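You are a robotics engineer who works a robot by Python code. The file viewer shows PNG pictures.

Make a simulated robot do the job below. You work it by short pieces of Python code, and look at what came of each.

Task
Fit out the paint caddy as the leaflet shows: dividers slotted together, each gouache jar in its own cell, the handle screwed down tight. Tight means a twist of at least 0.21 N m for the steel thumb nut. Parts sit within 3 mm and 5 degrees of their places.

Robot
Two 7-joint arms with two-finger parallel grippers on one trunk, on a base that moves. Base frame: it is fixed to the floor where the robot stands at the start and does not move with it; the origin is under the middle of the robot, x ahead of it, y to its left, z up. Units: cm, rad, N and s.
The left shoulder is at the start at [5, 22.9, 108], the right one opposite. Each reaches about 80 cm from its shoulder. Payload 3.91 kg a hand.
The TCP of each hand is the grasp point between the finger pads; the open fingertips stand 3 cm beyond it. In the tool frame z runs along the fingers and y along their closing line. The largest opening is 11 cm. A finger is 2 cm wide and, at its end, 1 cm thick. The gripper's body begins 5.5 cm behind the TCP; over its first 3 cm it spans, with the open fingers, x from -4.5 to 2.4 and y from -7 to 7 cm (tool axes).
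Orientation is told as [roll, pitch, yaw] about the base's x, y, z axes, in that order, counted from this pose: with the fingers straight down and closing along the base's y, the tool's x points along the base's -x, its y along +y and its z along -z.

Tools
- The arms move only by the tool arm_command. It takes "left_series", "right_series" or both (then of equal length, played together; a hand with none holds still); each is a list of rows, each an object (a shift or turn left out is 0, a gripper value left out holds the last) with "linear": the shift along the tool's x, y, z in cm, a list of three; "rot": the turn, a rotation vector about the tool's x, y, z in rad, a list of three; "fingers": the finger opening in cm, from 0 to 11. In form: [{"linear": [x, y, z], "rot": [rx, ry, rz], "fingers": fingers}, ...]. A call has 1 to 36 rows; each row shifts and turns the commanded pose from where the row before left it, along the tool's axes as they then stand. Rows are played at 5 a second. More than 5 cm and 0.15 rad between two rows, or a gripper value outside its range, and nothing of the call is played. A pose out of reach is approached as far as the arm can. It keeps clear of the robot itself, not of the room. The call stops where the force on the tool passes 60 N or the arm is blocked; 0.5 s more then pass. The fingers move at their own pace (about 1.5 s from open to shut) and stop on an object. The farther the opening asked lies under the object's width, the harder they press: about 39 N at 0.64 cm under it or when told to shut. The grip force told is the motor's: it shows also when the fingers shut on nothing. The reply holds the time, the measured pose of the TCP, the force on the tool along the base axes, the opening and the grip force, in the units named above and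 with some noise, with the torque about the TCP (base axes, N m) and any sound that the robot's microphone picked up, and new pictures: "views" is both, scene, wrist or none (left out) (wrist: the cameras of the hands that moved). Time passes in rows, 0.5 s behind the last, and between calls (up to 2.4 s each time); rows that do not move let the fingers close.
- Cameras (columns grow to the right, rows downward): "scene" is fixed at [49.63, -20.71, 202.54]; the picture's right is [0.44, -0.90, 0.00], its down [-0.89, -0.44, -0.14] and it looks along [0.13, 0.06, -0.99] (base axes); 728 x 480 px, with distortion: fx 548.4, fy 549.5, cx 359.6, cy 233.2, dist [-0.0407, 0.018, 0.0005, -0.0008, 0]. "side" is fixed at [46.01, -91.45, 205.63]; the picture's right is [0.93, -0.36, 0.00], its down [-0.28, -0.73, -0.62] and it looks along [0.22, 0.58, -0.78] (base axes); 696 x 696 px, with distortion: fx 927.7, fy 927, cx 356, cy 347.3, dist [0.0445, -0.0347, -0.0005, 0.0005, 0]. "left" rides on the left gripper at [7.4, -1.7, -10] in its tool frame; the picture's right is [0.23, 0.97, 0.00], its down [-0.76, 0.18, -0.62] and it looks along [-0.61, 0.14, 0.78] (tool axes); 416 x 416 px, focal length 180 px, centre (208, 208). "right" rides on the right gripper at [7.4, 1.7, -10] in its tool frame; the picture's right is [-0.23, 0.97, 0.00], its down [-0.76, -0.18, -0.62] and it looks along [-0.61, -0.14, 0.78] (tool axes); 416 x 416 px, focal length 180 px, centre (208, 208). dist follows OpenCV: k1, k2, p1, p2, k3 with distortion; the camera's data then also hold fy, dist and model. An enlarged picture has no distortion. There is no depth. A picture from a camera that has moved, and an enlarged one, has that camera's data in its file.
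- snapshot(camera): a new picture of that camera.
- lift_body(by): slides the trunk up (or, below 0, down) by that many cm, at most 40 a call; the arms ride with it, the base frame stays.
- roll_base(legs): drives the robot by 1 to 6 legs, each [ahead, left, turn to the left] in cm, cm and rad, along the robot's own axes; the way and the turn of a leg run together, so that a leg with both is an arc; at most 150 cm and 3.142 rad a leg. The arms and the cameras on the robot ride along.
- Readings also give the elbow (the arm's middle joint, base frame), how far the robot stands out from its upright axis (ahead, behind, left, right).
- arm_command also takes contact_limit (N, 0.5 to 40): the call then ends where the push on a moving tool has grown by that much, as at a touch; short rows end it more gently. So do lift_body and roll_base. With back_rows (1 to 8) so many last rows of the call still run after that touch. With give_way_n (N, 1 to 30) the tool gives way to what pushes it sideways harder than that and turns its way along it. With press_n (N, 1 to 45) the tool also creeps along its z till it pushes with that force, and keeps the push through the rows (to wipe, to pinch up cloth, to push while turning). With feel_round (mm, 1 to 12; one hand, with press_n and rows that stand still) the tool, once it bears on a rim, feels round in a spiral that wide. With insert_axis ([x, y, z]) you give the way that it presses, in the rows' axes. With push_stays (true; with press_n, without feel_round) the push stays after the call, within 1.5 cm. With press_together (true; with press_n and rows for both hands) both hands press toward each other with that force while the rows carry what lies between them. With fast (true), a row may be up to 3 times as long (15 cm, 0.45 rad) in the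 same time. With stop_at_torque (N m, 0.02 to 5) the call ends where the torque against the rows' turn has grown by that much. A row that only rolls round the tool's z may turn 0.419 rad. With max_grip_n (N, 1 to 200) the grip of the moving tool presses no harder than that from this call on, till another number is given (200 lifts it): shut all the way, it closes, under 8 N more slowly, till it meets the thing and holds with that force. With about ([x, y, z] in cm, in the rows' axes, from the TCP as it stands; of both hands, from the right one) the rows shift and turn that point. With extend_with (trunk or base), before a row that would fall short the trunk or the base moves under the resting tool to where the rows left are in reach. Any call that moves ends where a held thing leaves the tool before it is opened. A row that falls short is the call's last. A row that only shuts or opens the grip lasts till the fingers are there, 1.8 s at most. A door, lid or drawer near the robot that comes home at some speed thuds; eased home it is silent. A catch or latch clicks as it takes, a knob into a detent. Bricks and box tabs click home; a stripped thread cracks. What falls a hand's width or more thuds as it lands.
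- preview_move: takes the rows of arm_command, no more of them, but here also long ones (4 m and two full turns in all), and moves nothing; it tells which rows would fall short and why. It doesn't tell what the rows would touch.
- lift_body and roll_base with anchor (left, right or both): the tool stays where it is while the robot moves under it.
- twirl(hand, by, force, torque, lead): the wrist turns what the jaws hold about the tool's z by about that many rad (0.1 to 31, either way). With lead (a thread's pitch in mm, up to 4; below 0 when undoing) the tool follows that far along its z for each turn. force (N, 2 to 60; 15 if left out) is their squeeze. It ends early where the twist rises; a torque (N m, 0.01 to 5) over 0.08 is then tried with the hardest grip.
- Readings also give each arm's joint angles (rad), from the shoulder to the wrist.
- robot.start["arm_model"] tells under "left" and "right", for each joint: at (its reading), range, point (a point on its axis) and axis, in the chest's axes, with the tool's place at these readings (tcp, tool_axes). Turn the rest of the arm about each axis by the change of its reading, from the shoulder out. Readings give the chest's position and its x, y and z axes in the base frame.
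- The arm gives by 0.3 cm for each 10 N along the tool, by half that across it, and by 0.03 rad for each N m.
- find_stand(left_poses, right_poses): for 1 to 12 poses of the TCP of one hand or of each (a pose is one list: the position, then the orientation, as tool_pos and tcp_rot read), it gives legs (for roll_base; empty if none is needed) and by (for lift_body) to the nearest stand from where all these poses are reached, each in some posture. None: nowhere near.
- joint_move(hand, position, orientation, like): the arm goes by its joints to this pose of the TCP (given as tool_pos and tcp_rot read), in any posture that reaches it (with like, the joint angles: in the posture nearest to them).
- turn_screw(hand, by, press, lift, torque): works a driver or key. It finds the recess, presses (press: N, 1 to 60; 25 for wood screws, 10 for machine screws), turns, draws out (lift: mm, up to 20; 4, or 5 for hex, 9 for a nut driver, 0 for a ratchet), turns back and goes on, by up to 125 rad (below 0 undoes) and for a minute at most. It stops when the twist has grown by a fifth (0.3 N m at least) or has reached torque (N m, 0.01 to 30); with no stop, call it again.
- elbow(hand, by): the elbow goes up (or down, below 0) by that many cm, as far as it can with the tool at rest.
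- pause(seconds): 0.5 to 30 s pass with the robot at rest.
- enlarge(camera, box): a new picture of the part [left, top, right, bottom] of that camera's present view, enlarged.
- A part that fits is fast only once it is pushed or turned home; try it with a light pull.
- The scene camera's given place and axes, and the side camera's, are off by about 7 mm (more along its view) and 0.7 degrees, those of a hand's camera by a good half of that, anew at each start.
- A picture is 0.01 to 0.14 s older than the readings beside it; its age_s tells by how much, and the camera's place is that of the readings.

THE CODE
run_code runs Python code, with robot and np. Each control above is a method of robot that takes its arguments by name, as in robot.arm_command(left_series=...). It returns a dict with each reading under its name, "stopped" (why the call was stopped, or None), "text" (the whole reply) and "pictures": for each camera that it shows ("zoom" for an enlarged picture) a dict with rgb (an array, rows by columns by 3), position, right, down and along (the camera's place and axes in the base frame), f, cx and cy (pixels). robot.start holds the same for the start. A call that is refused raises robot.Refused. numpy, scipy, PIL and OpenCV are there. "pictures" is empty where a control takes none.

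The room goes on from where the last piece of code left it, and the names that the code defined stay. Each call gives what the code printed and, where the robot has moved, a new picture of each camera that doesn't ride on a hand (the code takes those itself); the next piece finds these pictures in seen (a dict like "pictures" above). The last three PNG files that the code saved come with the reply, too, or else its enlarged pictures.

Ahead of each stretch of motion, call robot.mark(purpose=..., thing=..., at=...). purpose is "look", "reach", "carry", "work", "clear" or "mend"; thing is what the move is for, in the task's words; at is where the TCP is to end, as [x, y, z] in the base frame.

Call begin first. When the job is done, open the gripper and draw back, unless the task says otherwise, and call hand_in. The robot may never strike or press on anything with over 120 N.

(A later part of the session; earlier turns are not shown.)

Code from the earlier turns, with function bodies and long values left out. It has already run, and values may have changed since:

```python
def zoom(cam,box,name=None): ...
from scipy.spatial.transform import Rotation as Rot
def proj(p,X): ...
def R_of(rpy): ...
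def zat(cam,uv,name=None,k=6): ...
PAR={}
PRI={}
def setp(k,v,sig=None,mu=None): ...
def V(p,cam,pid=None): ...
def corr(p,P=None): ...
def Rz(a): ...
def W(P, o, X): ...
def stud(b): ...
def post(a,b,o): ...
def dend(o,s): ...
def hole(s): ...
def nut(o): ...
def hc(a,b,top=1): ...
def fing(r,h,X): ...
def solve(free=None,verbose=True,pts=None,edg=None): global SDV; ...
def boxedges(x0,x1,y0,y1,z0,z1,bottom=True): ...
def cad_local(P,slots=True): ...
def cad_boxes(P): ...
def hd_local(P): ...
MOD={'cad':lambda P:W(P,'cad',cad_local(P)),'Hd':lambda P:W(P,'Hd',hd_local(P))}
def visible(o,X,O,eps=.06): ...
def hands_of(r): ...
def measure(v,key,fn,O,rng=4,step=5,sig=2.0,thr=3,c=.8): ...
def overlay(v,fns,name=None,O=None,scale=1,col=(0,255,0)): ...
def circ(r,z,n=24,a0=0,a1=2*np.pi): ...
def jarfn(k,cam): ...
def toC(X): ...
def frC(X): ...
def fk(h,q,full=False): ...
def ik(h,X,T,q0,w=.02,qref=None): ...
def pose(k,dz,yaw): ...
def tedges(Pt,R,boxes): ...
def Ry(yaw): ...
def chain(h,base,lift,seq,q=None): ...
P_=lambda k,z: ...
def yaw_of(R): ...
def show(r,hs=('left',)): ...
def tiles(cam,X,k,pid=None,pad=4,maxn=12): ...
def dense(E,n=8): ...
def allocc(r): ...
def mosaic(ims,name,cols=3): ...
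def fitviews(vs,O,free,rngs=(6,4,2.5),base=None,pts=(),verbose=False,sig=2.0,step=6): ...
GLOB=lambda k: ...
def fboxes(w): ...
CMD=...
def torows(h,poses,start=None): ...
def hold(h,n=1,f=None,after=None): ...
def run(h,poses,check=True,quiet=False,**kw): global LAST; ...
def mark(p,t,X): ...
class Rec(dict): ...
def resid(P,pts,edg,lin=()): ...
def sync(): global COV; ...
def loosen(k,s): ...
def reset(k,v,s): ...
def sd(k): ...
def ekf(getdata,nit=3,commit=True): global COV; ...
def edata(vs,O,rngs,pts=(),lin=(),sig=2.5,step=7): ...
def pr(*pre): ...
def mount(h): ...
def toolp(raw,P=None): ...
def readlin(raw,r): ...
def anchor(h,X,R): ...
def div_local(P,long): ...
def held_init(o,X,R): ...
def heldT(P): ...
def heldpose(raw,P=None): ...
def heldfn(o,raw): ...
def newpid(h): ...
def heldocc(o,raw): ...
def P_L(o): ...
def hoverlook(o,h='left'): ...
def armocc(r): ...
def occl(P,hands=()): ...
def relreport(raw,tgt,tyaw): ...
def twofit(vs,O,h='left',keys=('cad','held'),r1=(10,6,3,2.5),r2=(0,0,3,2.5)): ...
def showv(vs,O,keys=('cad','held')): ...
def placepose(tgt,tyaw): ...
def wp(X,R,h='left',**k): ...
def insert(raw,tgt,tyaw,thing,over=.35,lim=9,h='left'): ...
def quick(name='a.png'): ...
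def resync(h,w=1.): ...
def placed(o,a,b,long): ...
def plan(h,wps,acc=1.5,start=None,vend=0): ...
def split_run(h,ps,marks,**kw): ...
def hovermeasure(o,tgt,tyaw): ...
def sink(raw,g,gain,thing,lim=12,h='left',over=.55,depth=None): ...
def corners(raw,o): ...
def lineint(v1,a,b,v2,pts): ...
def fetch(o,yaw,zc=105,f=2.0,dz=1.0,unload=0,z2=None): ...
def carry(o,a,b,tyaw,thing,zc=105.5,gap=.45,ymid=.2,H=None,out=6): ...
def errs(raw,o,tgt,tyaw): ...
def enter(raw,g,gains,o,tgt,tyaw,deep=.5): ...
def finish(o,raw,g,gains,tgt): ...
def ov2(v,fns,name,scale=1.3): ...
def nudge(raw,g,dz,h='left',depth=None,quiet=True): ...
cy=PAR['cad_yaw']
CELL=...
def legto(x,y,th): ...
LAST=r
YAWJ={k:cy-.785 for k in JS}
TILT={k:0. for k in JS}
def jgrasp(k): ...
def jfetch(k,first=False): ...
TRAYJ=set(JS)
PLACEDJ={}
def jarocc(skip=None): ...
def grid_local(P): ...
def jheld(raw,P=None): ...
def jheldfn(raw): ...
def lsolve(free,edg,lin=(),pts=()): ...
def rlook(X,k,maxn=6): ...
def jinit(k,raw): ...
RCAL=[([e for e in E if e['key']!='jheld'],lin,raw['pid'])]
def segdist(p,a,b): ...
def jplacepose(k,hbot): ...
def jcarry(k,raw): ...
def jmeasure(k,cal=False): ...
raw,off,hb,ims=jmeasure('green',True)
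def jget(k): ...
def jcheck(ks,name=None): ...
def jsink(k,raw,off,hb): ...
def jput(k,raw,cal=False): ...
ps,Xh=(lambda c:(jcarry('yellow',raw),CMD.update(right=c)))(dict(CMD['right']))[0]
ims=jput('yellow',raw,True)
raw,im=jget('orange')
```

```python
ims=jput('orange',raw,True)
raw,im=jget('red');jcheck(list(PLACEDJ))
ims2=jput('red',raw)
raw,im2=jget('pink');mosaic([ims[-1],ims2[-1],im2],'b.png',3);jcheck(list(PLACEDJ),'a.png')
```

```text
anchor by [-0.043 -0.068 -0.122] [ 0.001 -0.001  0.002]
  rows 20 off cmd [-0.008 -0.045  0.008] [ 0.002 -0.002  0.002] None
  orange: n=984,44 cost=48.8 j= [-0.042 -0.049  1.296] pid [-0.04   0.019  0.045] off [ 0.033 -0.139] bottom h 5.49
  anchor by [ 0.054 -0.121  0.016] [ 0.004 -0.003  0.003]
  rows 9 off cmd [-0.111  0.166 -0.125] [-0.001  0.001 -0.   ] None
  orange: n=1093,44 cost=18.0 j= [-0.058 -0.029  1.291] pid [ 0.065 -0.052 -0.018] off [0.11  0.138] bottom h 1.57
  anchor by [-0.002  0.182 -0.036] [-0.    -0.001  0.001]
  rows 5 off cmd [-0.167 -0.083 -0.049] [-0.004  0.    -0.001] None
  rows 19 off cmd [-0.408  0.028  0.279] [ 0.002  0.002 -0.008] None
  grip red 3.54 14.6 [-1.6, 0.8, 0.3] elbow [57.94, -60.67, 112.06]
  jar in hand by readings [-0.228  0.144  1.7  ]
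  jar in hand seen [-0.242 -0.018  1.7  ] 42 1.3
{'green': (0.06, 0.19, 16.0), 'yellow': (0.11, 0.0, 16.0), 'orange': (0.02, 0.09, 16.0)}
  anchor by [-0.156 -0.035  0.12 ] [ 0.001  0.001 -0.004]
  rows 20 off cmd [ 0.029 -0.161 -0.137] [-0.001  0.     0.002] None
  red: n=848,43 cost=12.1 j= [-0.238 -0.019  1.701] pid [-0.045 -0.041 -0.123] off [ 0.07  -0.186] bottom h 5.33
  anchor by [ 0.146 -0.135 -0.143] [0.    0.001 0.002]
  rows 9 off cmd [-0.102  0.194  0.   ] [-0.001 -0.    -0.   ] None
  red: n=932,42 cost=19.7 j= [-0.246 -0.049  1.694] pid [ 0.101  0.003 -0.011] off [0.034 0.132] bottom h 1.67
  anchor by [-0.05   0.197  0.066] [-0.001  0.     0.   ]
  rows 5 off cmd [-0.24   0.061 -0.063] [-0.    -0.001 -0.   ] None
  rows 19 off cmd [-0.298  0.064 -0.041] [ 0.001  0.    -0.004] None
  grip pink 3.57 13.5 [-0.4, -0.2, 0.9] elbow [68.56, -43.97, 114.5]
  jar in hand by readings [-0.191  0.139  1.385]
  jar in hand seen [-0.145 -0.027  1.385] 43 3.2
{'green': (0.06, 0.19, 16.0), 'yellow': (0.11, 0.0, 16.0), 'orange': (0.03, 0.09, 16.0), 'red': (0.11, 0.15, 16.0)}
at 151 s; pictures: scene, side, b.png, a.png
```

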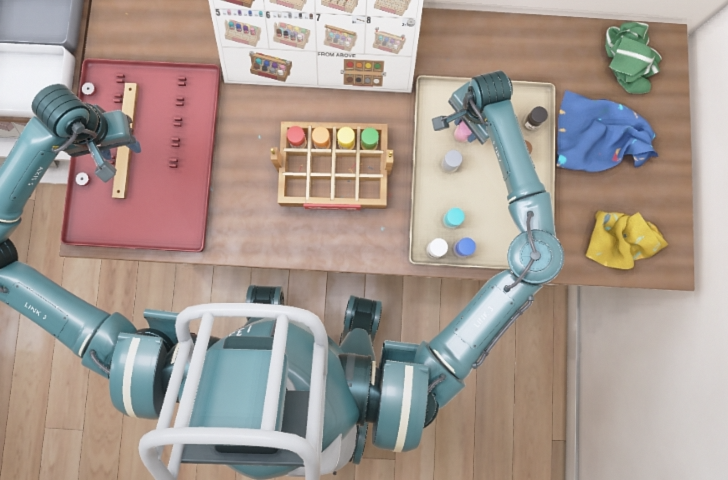

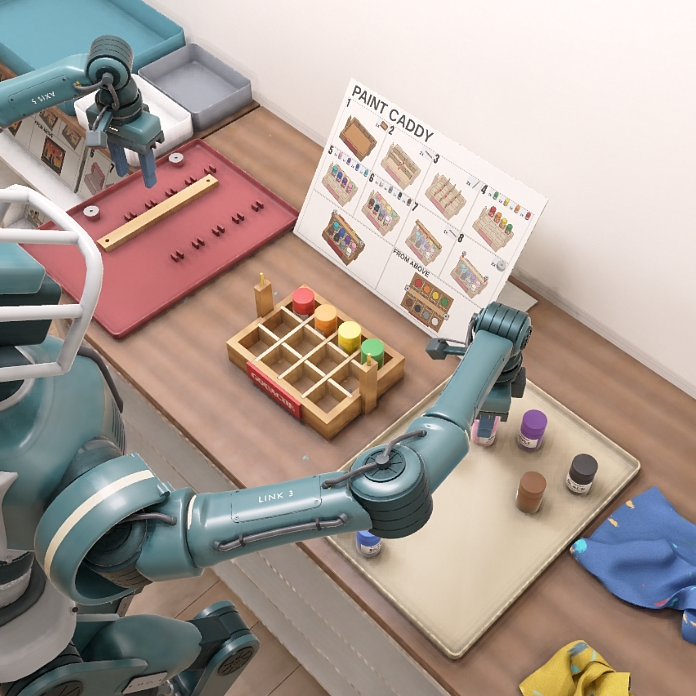

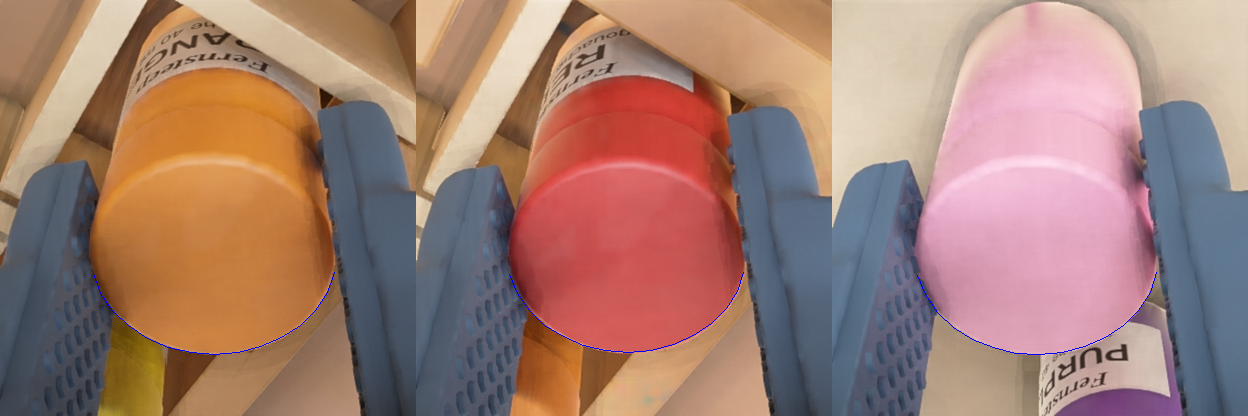

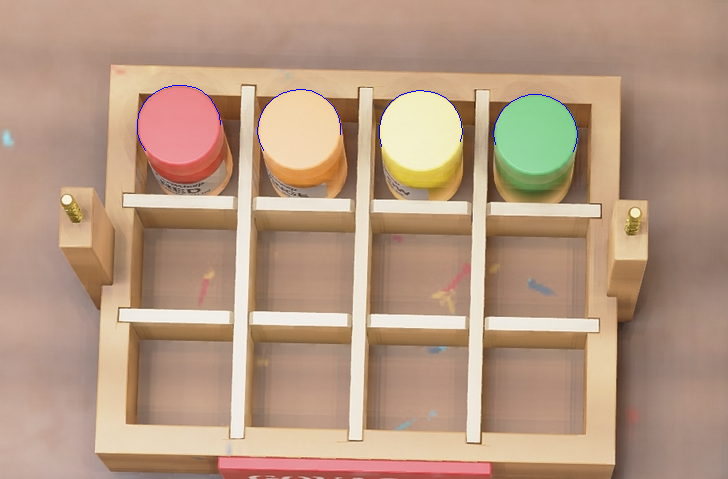

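```python
DRIFT=np.array([.02,.16])
def jcarry(k,raw):
    X,R=toolp(raw);c=CMD['right'];anchor('right',.6*X+.4*c['X'],Rot.from_matrix(np.stack([R,c['R']])).mean().as_matrix())
    X0=CMD['right']['X'];Xh,R=jplacepose(k,PAR['H']+.6);j0=toC(W(PAR,k,[0,0,0]))[:2]
    dmin=segdist(np.array([0,-11.6]),j0,np.array(CELL[k]));zc=Xh[2]+(4.8 if dmin>5 else 10.5)
    d=(Xh-X0)*[1,1,0];d/=np.linalg.norm(d)
    w=[dict(X=X0+[0,0,7.6],v=3.5,r=.8),dict(X=np.array([X0[0],X0[1],zc])+d*(1.5 if dmin>5 else 4),r=3,tilt=(0,TILT[k]),yaw=YAWJ[k])]
    if k in('pink','white'): w+=[dict(X=np.array([Xh[0],Xh[1],zc])-d*5,r=.5),dict(X=[Xh[0],Xh[1],zc],r=1.5,v=2.2),dict(X=Xh+[0,0,6],v=2.2,r=.3)]
    else: w+=[dict(X=[Xh[0],Xh[1],zc],r=2 if dmin>5 else 2.5)]
    w+=[dict(X=Xh+[0,0,1],v=3,r=.3),dict(X=Xh,v=.8)]
    return plan('right',w),Xh
def jsink(k,raw,off,hb):
    anchor('right',*toolp(raw));c=CMD['right'];D=hb-PAR['hf']-.3;o=off+DRIFT;d=Rz(cy)@np.array([-o[0],-o[1],0])*(.85 if np.linalg.norm(o)>.04 else 0)
    zs=list(np.linspace(.3,D-.25,int(np.ceil((D-.55)/.49))+1))+[D]
    ps=[dict(c,X=c['X']+d-[0,0,z]) for z in zs]
    mark('carry',k+' gouache jar',ps[-1]['X']-[0,0,.3]);r=run('right',ps,contact_limit=5,quiet=True)
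    if r['stopped']: raise RuntimeError('touched early')
    raw,off,hb,ims=jmeasure(k);anchor('right',*toolp(raw));c=CMD['right'];D=hb-PAR['hf']
    if np.abs(off).max()>.35 or not 0<D<.6: mosaic(ims,'c.png',2);raise RuntimeError('odd')
    n=np.linalg.norm(off);d=Rz(cy)@np.array([-off[0],-off[1],0])*(.9 if n>.07 else 0)
    ps=[dict(c,X=c['X']+d-[0,0,z]) for z in(D*.15,D*.6,D+.07)];ps+=hold('right',1,None,ps[-1]);ps+=hold('right',1,4.6,ps[-1])
    r=run('right',ps,quiet=True);PLACEDJ[k]=CELL[k];return ims
def jfetch(k,first=False):
    X0=CMD['right']['X'];XG,R=jgrasp(k);zt=PAR['zt'];t=(0,TILT[k]);d=(XG-X0)*[1,1,0];L=np.linalg.norm(d);d/=L
    near=segdist(np.array([0,-11.6]),toC(X0)[:2],toC(X0+d*5)[:2])<7;over=segdist(np.array([0,-11.6]),toC(X0)[:2],toC(XG)[:2])<6.5
    w=[dict(X=X0+[0,0,2.5],v=3,r=1),dict(X=[X0[0],X0[1],zt+(20 if over else 15.5)],r=1.8 if near else 3.5)]
    w+=[dict(X=np.array([XG[0],XG[1],zt+(18.5 if over else 15.5)])-d*1.5,yaw=YAWJ[k],tilt=t,f=5.4,r=5),dict(X=XG+[0,0,2.8],v=3.5,r=1),dict(X=XG,v=1.5)]
    ps=plan('right',w);return ps+hold('right',1,None,ps[-1]),XG
ims=jput('pink',raw)
ps,XG=jfetch('purple');print([tuple(map(float,toC(p['X']).round(1))) for p in ps])
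raw,im=jget('purple');mosaic(ims[1:]+[im],'b.png',4);jcheck(list(PLACEDJ),'a.png')
```

```text
anchor by [-0.14  -0.024 -0.069] [ 0.001  0.    -0.002]
  rows 17 off cmd [ 0.039 -0.025  0.138] [ 0.001  0.    -0.004] None
  pink: n=789,44 cost=11.6 j= [-0.152 -0.026  1.387] pid [-0.017 -0.021 -0.035] off [-0.026 -0.167] bottom h 5.61
  anchor by [ 0.042 -0.158  0.138] [ 0.001  0.    -0.003]
  rows 10 off cmd [-0.153  0.153 -0.066] [ 0.     0.    -0.001] None
  pink: n=728,43 cost=15.0 j= [-0.153 -0.016  1.388] pid [ 0.029  0.059 -0.019] off [ 0.019 -0.079] bottom h 1.62
  anchor by [-0.007  0.093  0.019] [-0.001 -0.001 -0.   ]
  rows 5 off cmd [ 0.02   0.023 -0.157] [-0.001  0.001 -0.001] None
[(-0.1, -7.7, 9.5), (-0.1, -7.7, 11.7), (-0.1, -7.7, 15.3), (-0.0, -7.8, 18.9), (1.3, -10.5, 19.8), (3.0, -14.2, 19.6), (4.8, -18.0, 19.4), (6.6, -21.7, 19.1), (8.4, -25.4, 18.9), (9.9, -28.7, 18.7), (11.3, -31.5, 17.5), (12.0, -33.0, 14.6), (12.2, -33.4, 11.7), (12.3, -33.6, 9.8), (12.3, -33.6, 8.4), (12.3, -33.6, 7.8), (12.3, -33.6, 7.8)]
  rows 18 off cmd [-0.154  0.154 -0.019] [ 0.002 -0.001 -0.001] None
  grip purple 3.52 13.4 [0.5, 0.2, 0.6] elbow [69.44, -42.18, 113.21]
  jar in hand by readings [-0.22  -0.035  1.494]
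  jar in hand seen [-0.16  -0.017  1.494] 40 1.0
{'green': (0.06, 0.19, 16.0), 'yellow': (0.11, 0.0, 16.0), 'orange': (0.03, 0.09, 16.0), 'red': (0.11, 0.15, 16.0), 'pink': (0.1, -0.04, 16.0)}
at 163 s; pictures: scene, side, b.png, a.png
```

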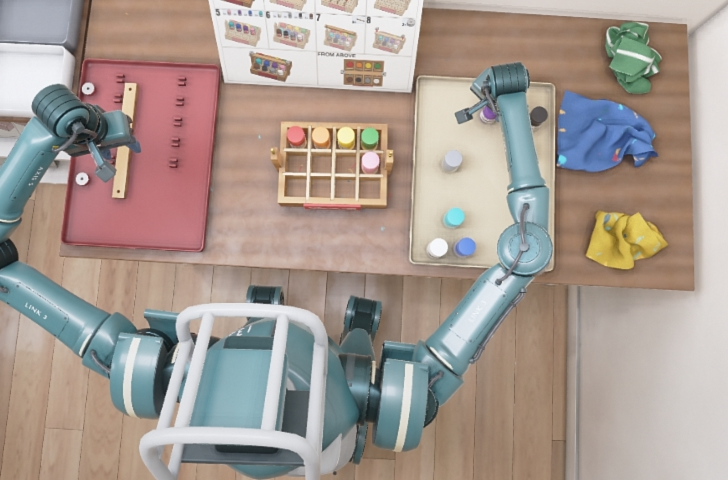

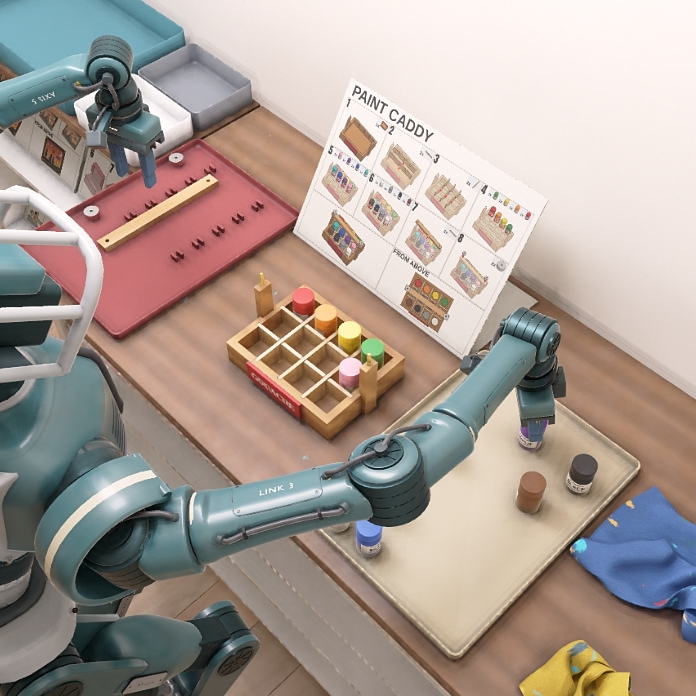

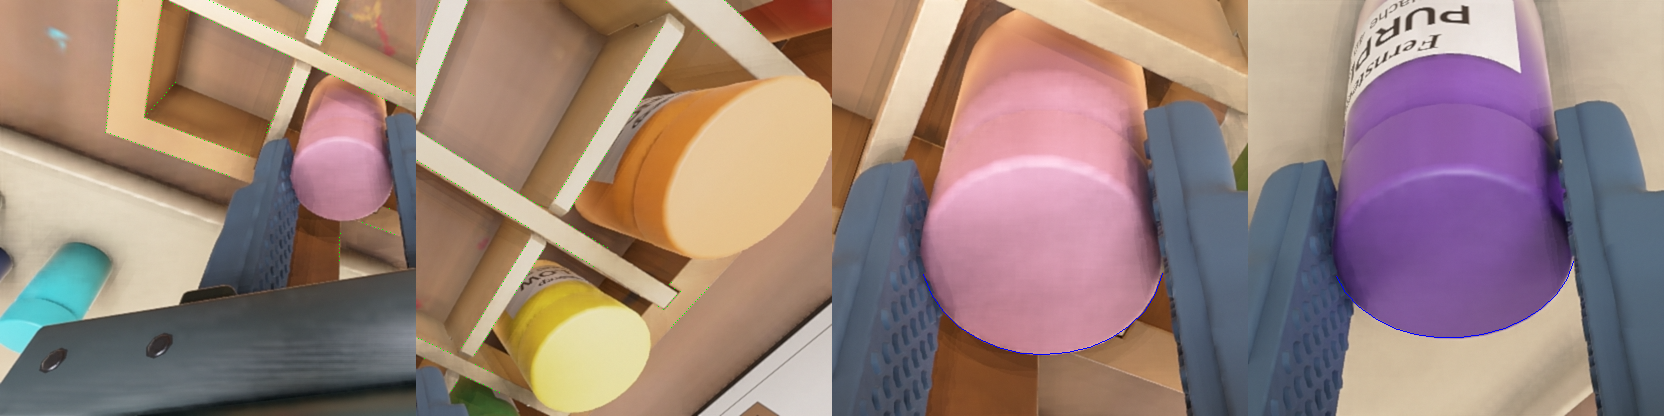

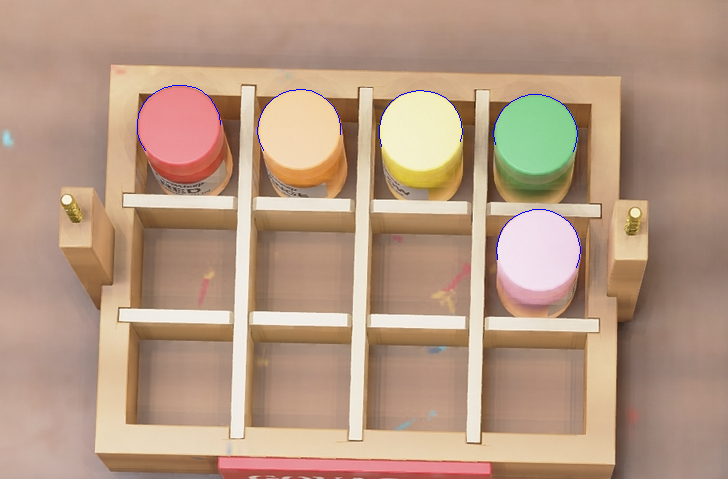

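```python
ims=jput('purple',raw)
raw,im=jget('blue');jcheck(list(PLACEDJ))
ims2=jput('blue',raw)
raw,im2=jget('teal');mosaic([ims[-1],ims2[-1],im2],'b.png',3);jcheck(list(PLACEDJ),'a.png')
```

```text
anchor by [-0.044  0.037 -0.02 ] [ 0. -0. -0.]
  rows 18 off cmd [-0.001  0.053 -0.032] [-0.004  0.005 -0.005] None
  purple: n=806,41 cost=12.9 j= [-0.159 -0.009  1.493] pid [-0.073  0.01  -0.141] off [ 0.031 -0.02 ] bottom h 5.45
  anchor by [ 0.057  0.006 -0.027] [-0.003  0.005 -0.002]
  rows 9 off cmd [-0.08   0.014 -0.085] [-0.    -0.    -0.003] None
  purple: n=820,39 cost=14.3 j= [-0.187 -0.016  1.49 ] pid [-0.059 -0.077 -0.037] off [ 0.025 -0.276] bottom h 1.57
  anchor by [ 0.066 -0.09  -0.036] [-0.001 -0.001 -0.001]
  rows 5 off cmd [-0.07  -0.042 -0.046] [ 0.002 -0.    -0.002] None
  rows 18 off cmd [-0.069  0.026  0.049] [-0.005 -0.006  0.002] None
  grip blue 3.49 13.2 [-0.6, 0.4, 0.3] elbow [55.19, -62.75, 111.16]
  jar in hand by readings [-0.047  0.06   1.61 ]
  jar in hand seen [-0.09  -0.031  1.61 ] 43 1.1
{'green': (0.06, 0.19, 16.0), 'yellow': (0.11, 0.0, 16.0), 'orange': (0.03, 0.09, 16.0), 'red': (0.11, 0.14, 16.0), 'pink': (0.1, -0.04, 16.0), 'purple': (-0.07, 0.1, 16.0)}
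  anchor by [-0.043 -0.019  0.066] [-0.002 -0.002  0.002]
  rows 15 off cmd [-0.13  -0.027 -0.096] [0.004 0.001 0.004] None
  blue: n=647,41 cost=13.7 j= [-0.121 -0.011  1.611] pid [ 0.065 -0.021 -0.042] off [-0.035 -0.008] bottom h 5.5
  anchor by [-0.051 -0.074  0.019] [ 0.006 -0.     0.004]
  rows 9 off cmd [-0.045  0.26  -0.08 ] [-0.002  0.001  0.   ] None
  blue: n=768,41 cost=17.9 j= [-0.119 -0.029  1.605] pid [-0.041 -0.093 -0.022] off [0.137 0.006] bottom h 1.56
  anchor by [ 0.093  0.215 -0.046] [-0.     0.     0.002]
  rows 5 off cmd [-0.149 -0.098  0.076] [-0.    -0.002 -0.005] None
  rows 18 off cmd [-0.213 -0.022  0.119] [-0.002 -0.004 -0.003] None
  grip teal 3.54 13.5 [-0.5, 1.0, 0.8] elbow [60.31, -58.1, 113.98]
  jar in hand by readings [-0.086  0.059  1.626]
  jar in hand seen [-0.125 -0.024  1.626] 44 1.3
{'green': (0.06, 0.19, 16.0), 'yellow': (0.11, 0.0, 16.0), 'orange': (0.03, 0.09, 16.0), 'red': (0.11, 0.14, 16.0), 'pink': (0.1, -0.04, 16.0), 'purple': (-0.07, 0.09, 16.0), 'blue': (0.02, 0.0, 16.0)}
at 187 s; pictures: scene, side, b.png, a.png
```

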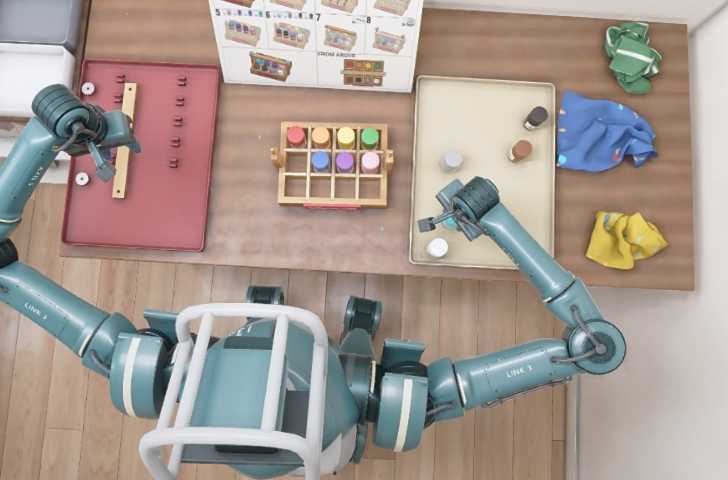

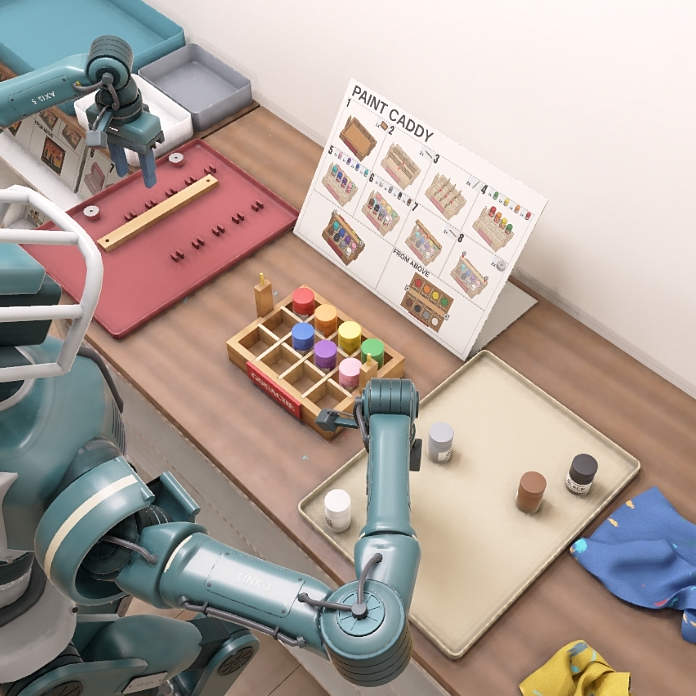

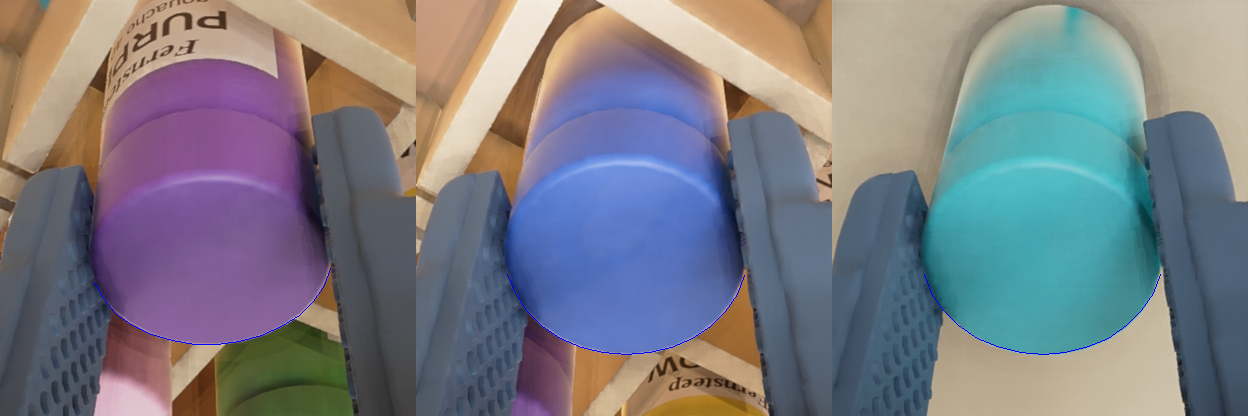

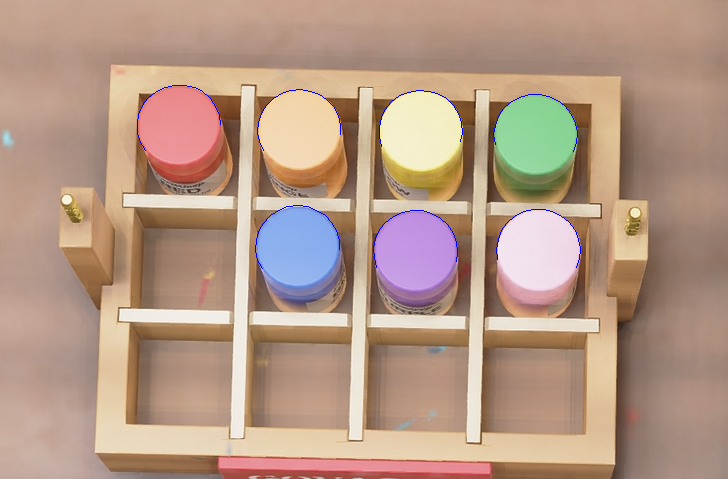

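```python
DRIFT=np.array([.03,.09])
def jcarry(k,raw):
    X,R=toolp(raw);c=CMD['right'];anchor('right',.6*X+.4*c['X'],Rot.from_matrix(np.stack([R,c['R']])).mean().as_matrix())
    X0=CMD['right']['X'];Xh,R=jplacepose(k,PAR['H']+.6);j0=toC(W(PAR,k,[0,0,0]))[:2]
    dmin=segdist(np.array([0,-11.6]),j0,np.array(CELL[k]));zc=Xh[2]+(4.8 if dmin>5 else 10.5);print('  dmin',round(dmin,1))
    d=(Xh-X0)*[1,1,0];d/=np.linalg.norm(d)
    w=[dict(X=X0+[0,0,7.6],v=3.5,r=.8),dict(X=np.array([X0[0],X0[1],zc])+d*(1.5 if dmin>5 else 4),r=3,tilt=(0,TILT[k]),yaw=YAWJ[k])]
    w+=[dict(X=[Xh[0],Xh[1],zc],r=2 if dmin>5 else 2.5),dict(X=Xh+[0,0,1],v=3,r=.3),dict(X=Xh,v=.8)]
    return plan('right',w),Xh
ims=jput('teal',raw)
raw,im=jget('white');jcheck(list(PLACEDJ))
ims2=jput('white',raw)
raw,im2=jget('grey');mosaic([ims[-1],ims2[-1],im2],'b.png',3);jcheck(list(PLACEDJ),'a.png')
```

```text
anchor by [-0.066 -0.007  0.075] [-0.001 -0.002 -0.001]
  dmin 6.1
  rows 16 off cmd [-0.026 -0.062 -0.062] [ 0.001  0.003 -0.002] None
  teal: n=313,43 cost=7.1 j= [-0.154 -0.025  1.62 ] pid [-0.035 -0.083 -0.034] off [ 0.008 -0.083] bottom h 5.49
  anchor by [ 0.039 -0.063  0.01 ] [ 0.     0.002 -0.001]
  rows 9 off cmd [-0.105  0.091 -0.129] [ 0.     0.001 -0.001] None
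  teal: n=353,43 cost=8.2 j= [-0.154 -0.029  1.618] pid [ 0.066 -0.035  0.007] off [-0.047 -0.001] bottom h 1.54
  anchor by [-0.081  0.055 -0.061] [-0.  0. -0.]
  rows 5 off cmd [-0.064  0.066  0.063] [ 0.001  0.    -0.003] None
  rows 17 off cmd [-0.241  0.091 -0.081] [-0.002  0.002 -0.002] None
  grip white 3.5 13.3 [0.0, -0.3, -0.4] elbow [58.31, -60.0, 113.37]
  jar in hand by readings [-0.148  0.064  1.447]
  jar in hand seen [-0.112 -0.008  1.447] 41 1.4
{'green': (0.06, 0.19, 16.0), 'yellow': (0.11, 0.0, 16.0), 'orange': (0.02, 0.09, 16.0), 'red': (0.11, 0.15, 16.0), 'pink': (0.1, -0.04, 16.0), 'purple': (-0.07, 0.09, 16.0), 'blue': (0.02, 0.0, 16.0), 'teal': (0.03, 0.06, 16.0)}
  anchor by [-0.097 -0.005 -0.032] [-0.001  0.    -0.001]
  dmin 6.4
  rows 12 off cmd [-0.04   0.026  0.027] [-0.002  0.002 -0.002] None
  white: n=553,41 cost=8.2 j= [-0.114 -0.006  1.45 ] pid [ 0.065  0.003 -0.045] off [ 0.068 -0.06 ] bottom h 5.55
  anchor by [ 0.087 -0.026  0.076] [-0.001  0.    -0.001]
  rows 9 off cmd [-0.332 -0.029  0.021] [-0.     0.001 -0.001] None
  white: n=542,41 cost=13.8 j= [-0.117 -0.005  1.453] pid [ 0.09  -0.053 -0.076] off [-0.112 -0.071] bottom h 1.64
  anchor by [-0.096 -0.027  0.039] [-0.  0.  0.]
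  rows 5 off cmd [-0.15  -0.012 -0.221] [-0.003 -0.    -0.001] None
  rows 15 off cmd [-0.038 -0.079  0.049] [-0.002 -0.    -0.002] None
  grip grey 3.54 13.2 [0.3, -1.1, 0.6] elbow [66.81, -49.32, 115.97]
  jar in hand by readings [0.104 0.131 1.588]
  jar in hand seen [ 0.064 -0.019  1.589] 43 2.2
{'green': (0.06, 0.19, 16.0), 'yellow': (0.11, 0.0, 16.0), 'orange': (0.03, 0.09, 16.0), 'red': (0.11, 0.15, 16.0), 'pink': (0.1, -0.04, 16.0), 'purple': (-0.07, 0.09, 16.0), 'blue': (0.02, 0.0, 16.0), 'teal': (0.03, 0.06, 16.0), 'white': (0.1, -0.05, 16.0)}
at 209 s; pictures: scene, side, b.png, a.png
```

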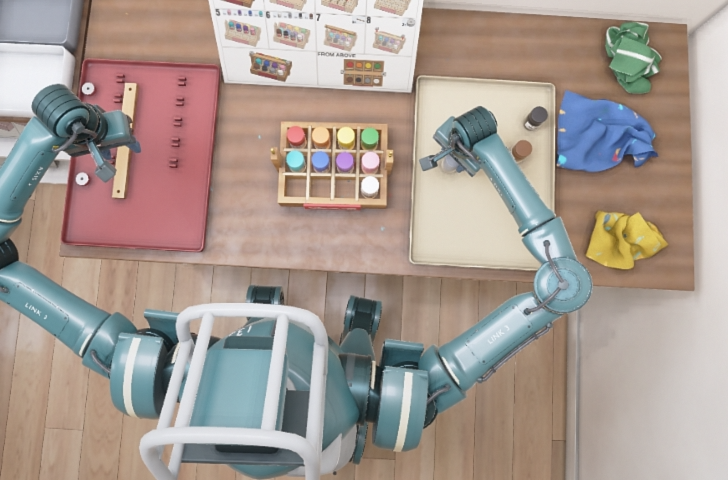

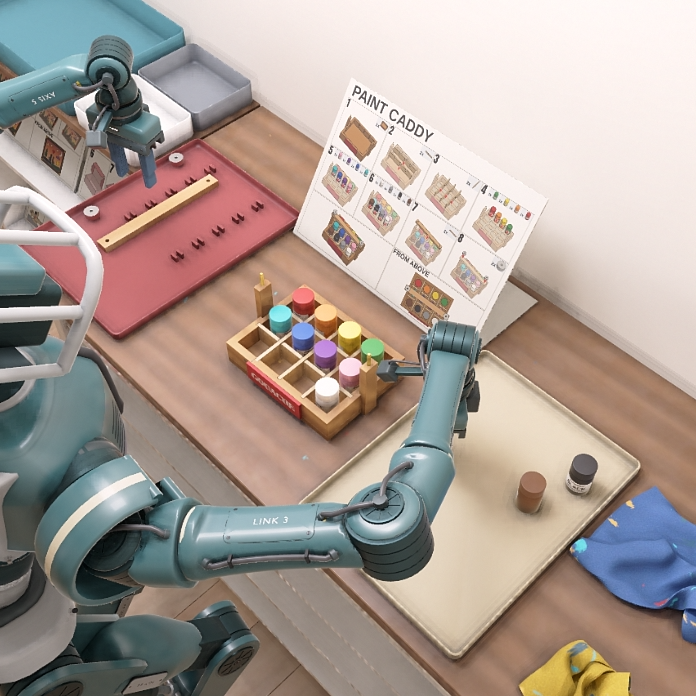

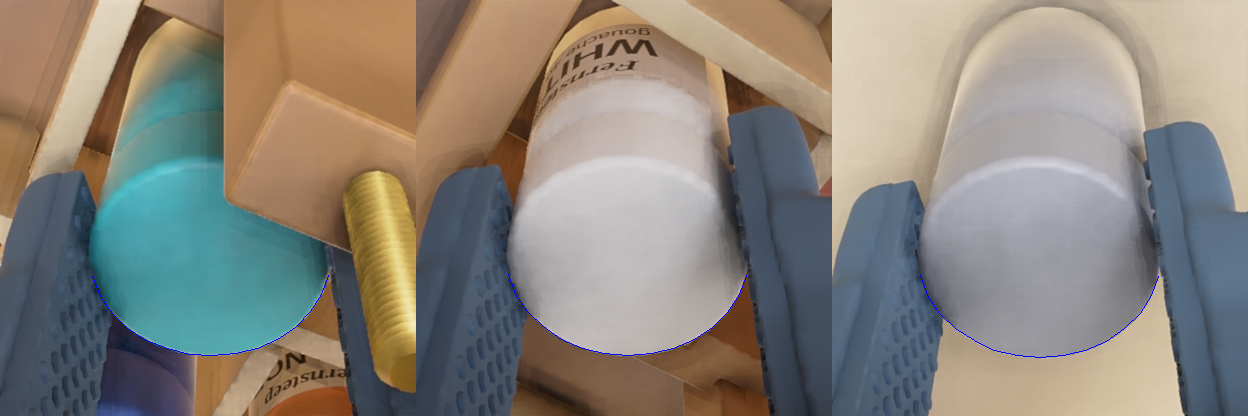

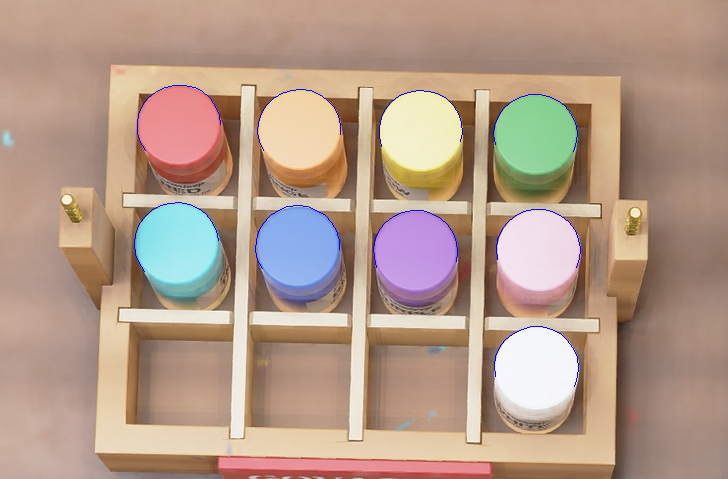

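```python
ims=jput('grey',raw)
raw,im=jget('black');jcheck(['grey'])
ims2=jput('black',raw)
raw,im2=jget('brown');jcheck(['black'])
ims3=jput('brown',raw);mosaic([ims[-1],ims2[-1],ims3[-1]],'b.png',3);show(LAST,['left','right'])
```

```text
anchor by [ 0.032 -0.094  0.053] [-0.    -0.    -0.001]
  dmin 2.6
  rows 16 off cmd [ 0.148  0.07  -0.255] [-0.002 -0.    -0.002] None
  grey: n=607,43 cost=11.4 j= [ 0.032 -0.012  1.589] pid [-0.006 -0.142 -0.02 ] off [0.248 0.029] bottom h 5.35
  anchor by [ 0.183  0.146 -0.13 ] [-0.003  0.001 -0.   ]
  rows 9 off cmd [-0.194 -0.014  0.043] [ 0.001 -0.001 -0.001] None
  grey: n=563,44 cost=9.7 j= [ 0.03  -0.023  1.586] pid [0.015 0.041 0.002] off [-0.111 -0.01 ] bottom h 1.65
  anchor by [-0.143  0.01   0.05 ] [ 0.001 -0.002 -0.001]
  rows 5 off cmd [-0.177 -0.155 -0.164] [-0.004 -0.001  0.001] None
  rows 21 off cmd [-0.122  0.122 -0.1  ] [ 0.001 -0.003  0.002] None
  grip black 3.55 13.8 [-0.3, 0.3, -0.1] elbow [68.16, -46.09, 113.4]
  jar in hand by readings [-0.251  0.049  1.398]
  jar in hand seen [-0.234 -0.009  1.398] 41 2.0
{'grey': (-0.01, 0.06, 16.0)}
  anchor by [-0.02  -0.027 -0.083] [ 0.001 -0.001  0.001]
  dmin 0.1
  rows 21 off cmd [0.032 0.079 0.158] [ 0.002 -0.001  0.002] None
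  black: n=465,41 cost=12.7 j= [-0.241 -0.005  1.402] pid [-0.019 -0.051 -0.111] off [ 0.11  -0.028] bottom h 5.65
  anchor by [0.109 0.022 0.175] [ 0.001 -0.     0.003]
  rows 10 off cmd [-0.042  0.034 -0.076] [ 0.001 -0.001 -0.001] None
  black: n=552,41 cost=20.1 j= [-0.271 -0.002  1.402] pid [ 0.064  0.063 -0.134] off [ 0.027 -0.056] bottom h 1.63
  anchor by [-0.014  0.045  0.025] [-0.    -0.002  0.001]
  rows 5 off cmd [-0.198  0.129 -0.057] [ 0.003  0.001 -0.001] None
  rows 21 off cmd [-0.308 -0.08  -0.231] [ 0.001  0.002 -0.004] None
  grip brown 3.58 13.5 [-0.5, 0.1, -0.1] elbow [66.31, -50.74, 114.12]
  jar in hand by readings [-0.191  0.259  1.305]
  jar in hand seen [-0.17  -0.027  1.305] 44 3.0
{'black': (0.08, 0.09, 16.0)}
  anchor by [-0.16  -0.108 -0.117] [ 0.001  0.    -0.002]
  dmin 1.5
  rows 21 off cmd [ 0.081  0.211 -0.041] [ 0.001  0.003 -0.006] None
  brown: n=159,44 cost=13.0 j= [-0.203 -0.026  1.3  ] pid [ 0.152 -0.211 -0.106] off [0.311 0.083] bottom h 5.48
  anchor by [ 0.226  0.214 -0.006] [ 0.002  0.003 -0.004]
  rows 9 off cmd [-0.054 -0.057 -0.109] [-0.    -0.001  0.   ] None
  brown: n=159,44 cost=9.4 j= [-0.169 -0.054  1.298] pid [-0.034 -0.085 -0.095] off [-0.142 -0.133] bottom h 1.5
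  anchor by [-0.077 -0.119 -0.104] [ 0.    -0.     0.001]
  rows 5 off cmd [-0.252 -0.021  0.023] [-0.001 -0.003 -0.001] None
t 244.2 stopped None
left pos [55.12, 30.77, 106.02] rot [-0.001, 0.001, 0.693] F [0.6, 0.1, -0.6] T [0.0, -0.03, 0.02] w 4.57 g 0.1 
  q [1.963, 1.138, -1.52, 1.733, -1.326, 1.943, -2.14] elbow [28.1, 37.23, 113.61] chest [27.09, -16.13, 107.9]
right pos [65.07, 1.3, 93.56] rot [0.001, 0.0, -0.351] F [-0.8, -0.8, -0.5] T [0.02, 0.0, 0.02] w 4.55 g 0.2 
  q [2.04, 0.08, -1.97, 1.588, -1.082, 1.243, -1.122] elbow [66.38, -27.07, 121.28] chest [27.09, -16.13, 107.9]
["right joints allow a turn about the tool's z of: [4.712, -1.92]", 'stops so far: 1']
at 244 s; pictures: scene, side, b.png
```

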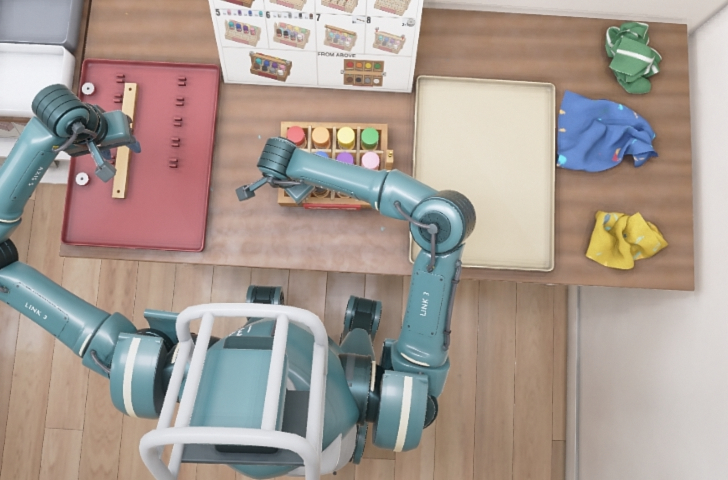

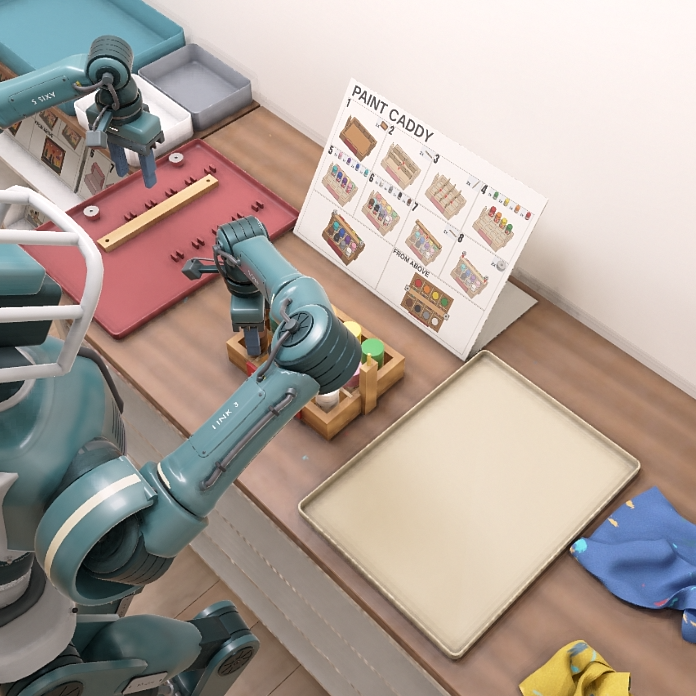

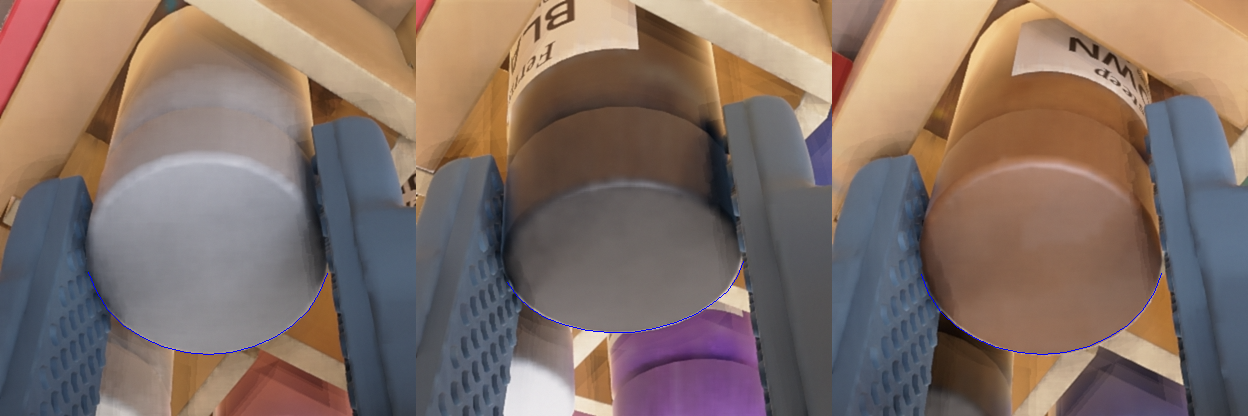

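```python
X0=CMD['right']['X'];park=np.array([63.7,-29.7,106.])
ps=plan('right',[dict(X=X0+[0,0,2.5],v=3,r=1),dict(X=[X0[0],X0[1],104.5],r=3),dict(X=park,yaw=.1)])
mark('clear','brown gouache jar',park);r=run('right',ps,quiet=True)
im=jcheck(list(PLACEDJ))
Hs1=V(zat('scene',(118,150)),'scene');Hs2=V(zat('scene',(110,100)),'scene');Hd1=V(zat('side',(160,205)),'side')
im.save('a.png');ov2(Hd1,[MOD['Hd']],'b.png');mosaic([ov2(v,[MOD['Hd']],None,1) for v in(Hs1,Hs2)],'c.png')
```

```text
rows 13 off cmd [-0.19  0.01  0.06] [-0.008 -0.001 -0.002] None
{'green': (0.06, 0.19, 16.0), 'yellow': (0.11, 0.0, 16.0), 'orange': (0.03, 0.09, 16.0), 'red': (0.11, 0.15, 16.0), 'pink': (0.1, -0.04, 16.0), 'purple': (-0.07, 0.1, 16.0), 'blue': (0.02, 0.0, 16.0), 'teal': (0.03, 0.06, 16.0), 'white': (0.1, -0.05, 16.0), 'grey': (-0.01, 0.06, 16.0), 'black': (0.08, 0.09, 16.0), 'brown': (0.03, 0.26, 18.0)}
at 247 s; pictures: scene, side, a.png, b.png, c.png
```

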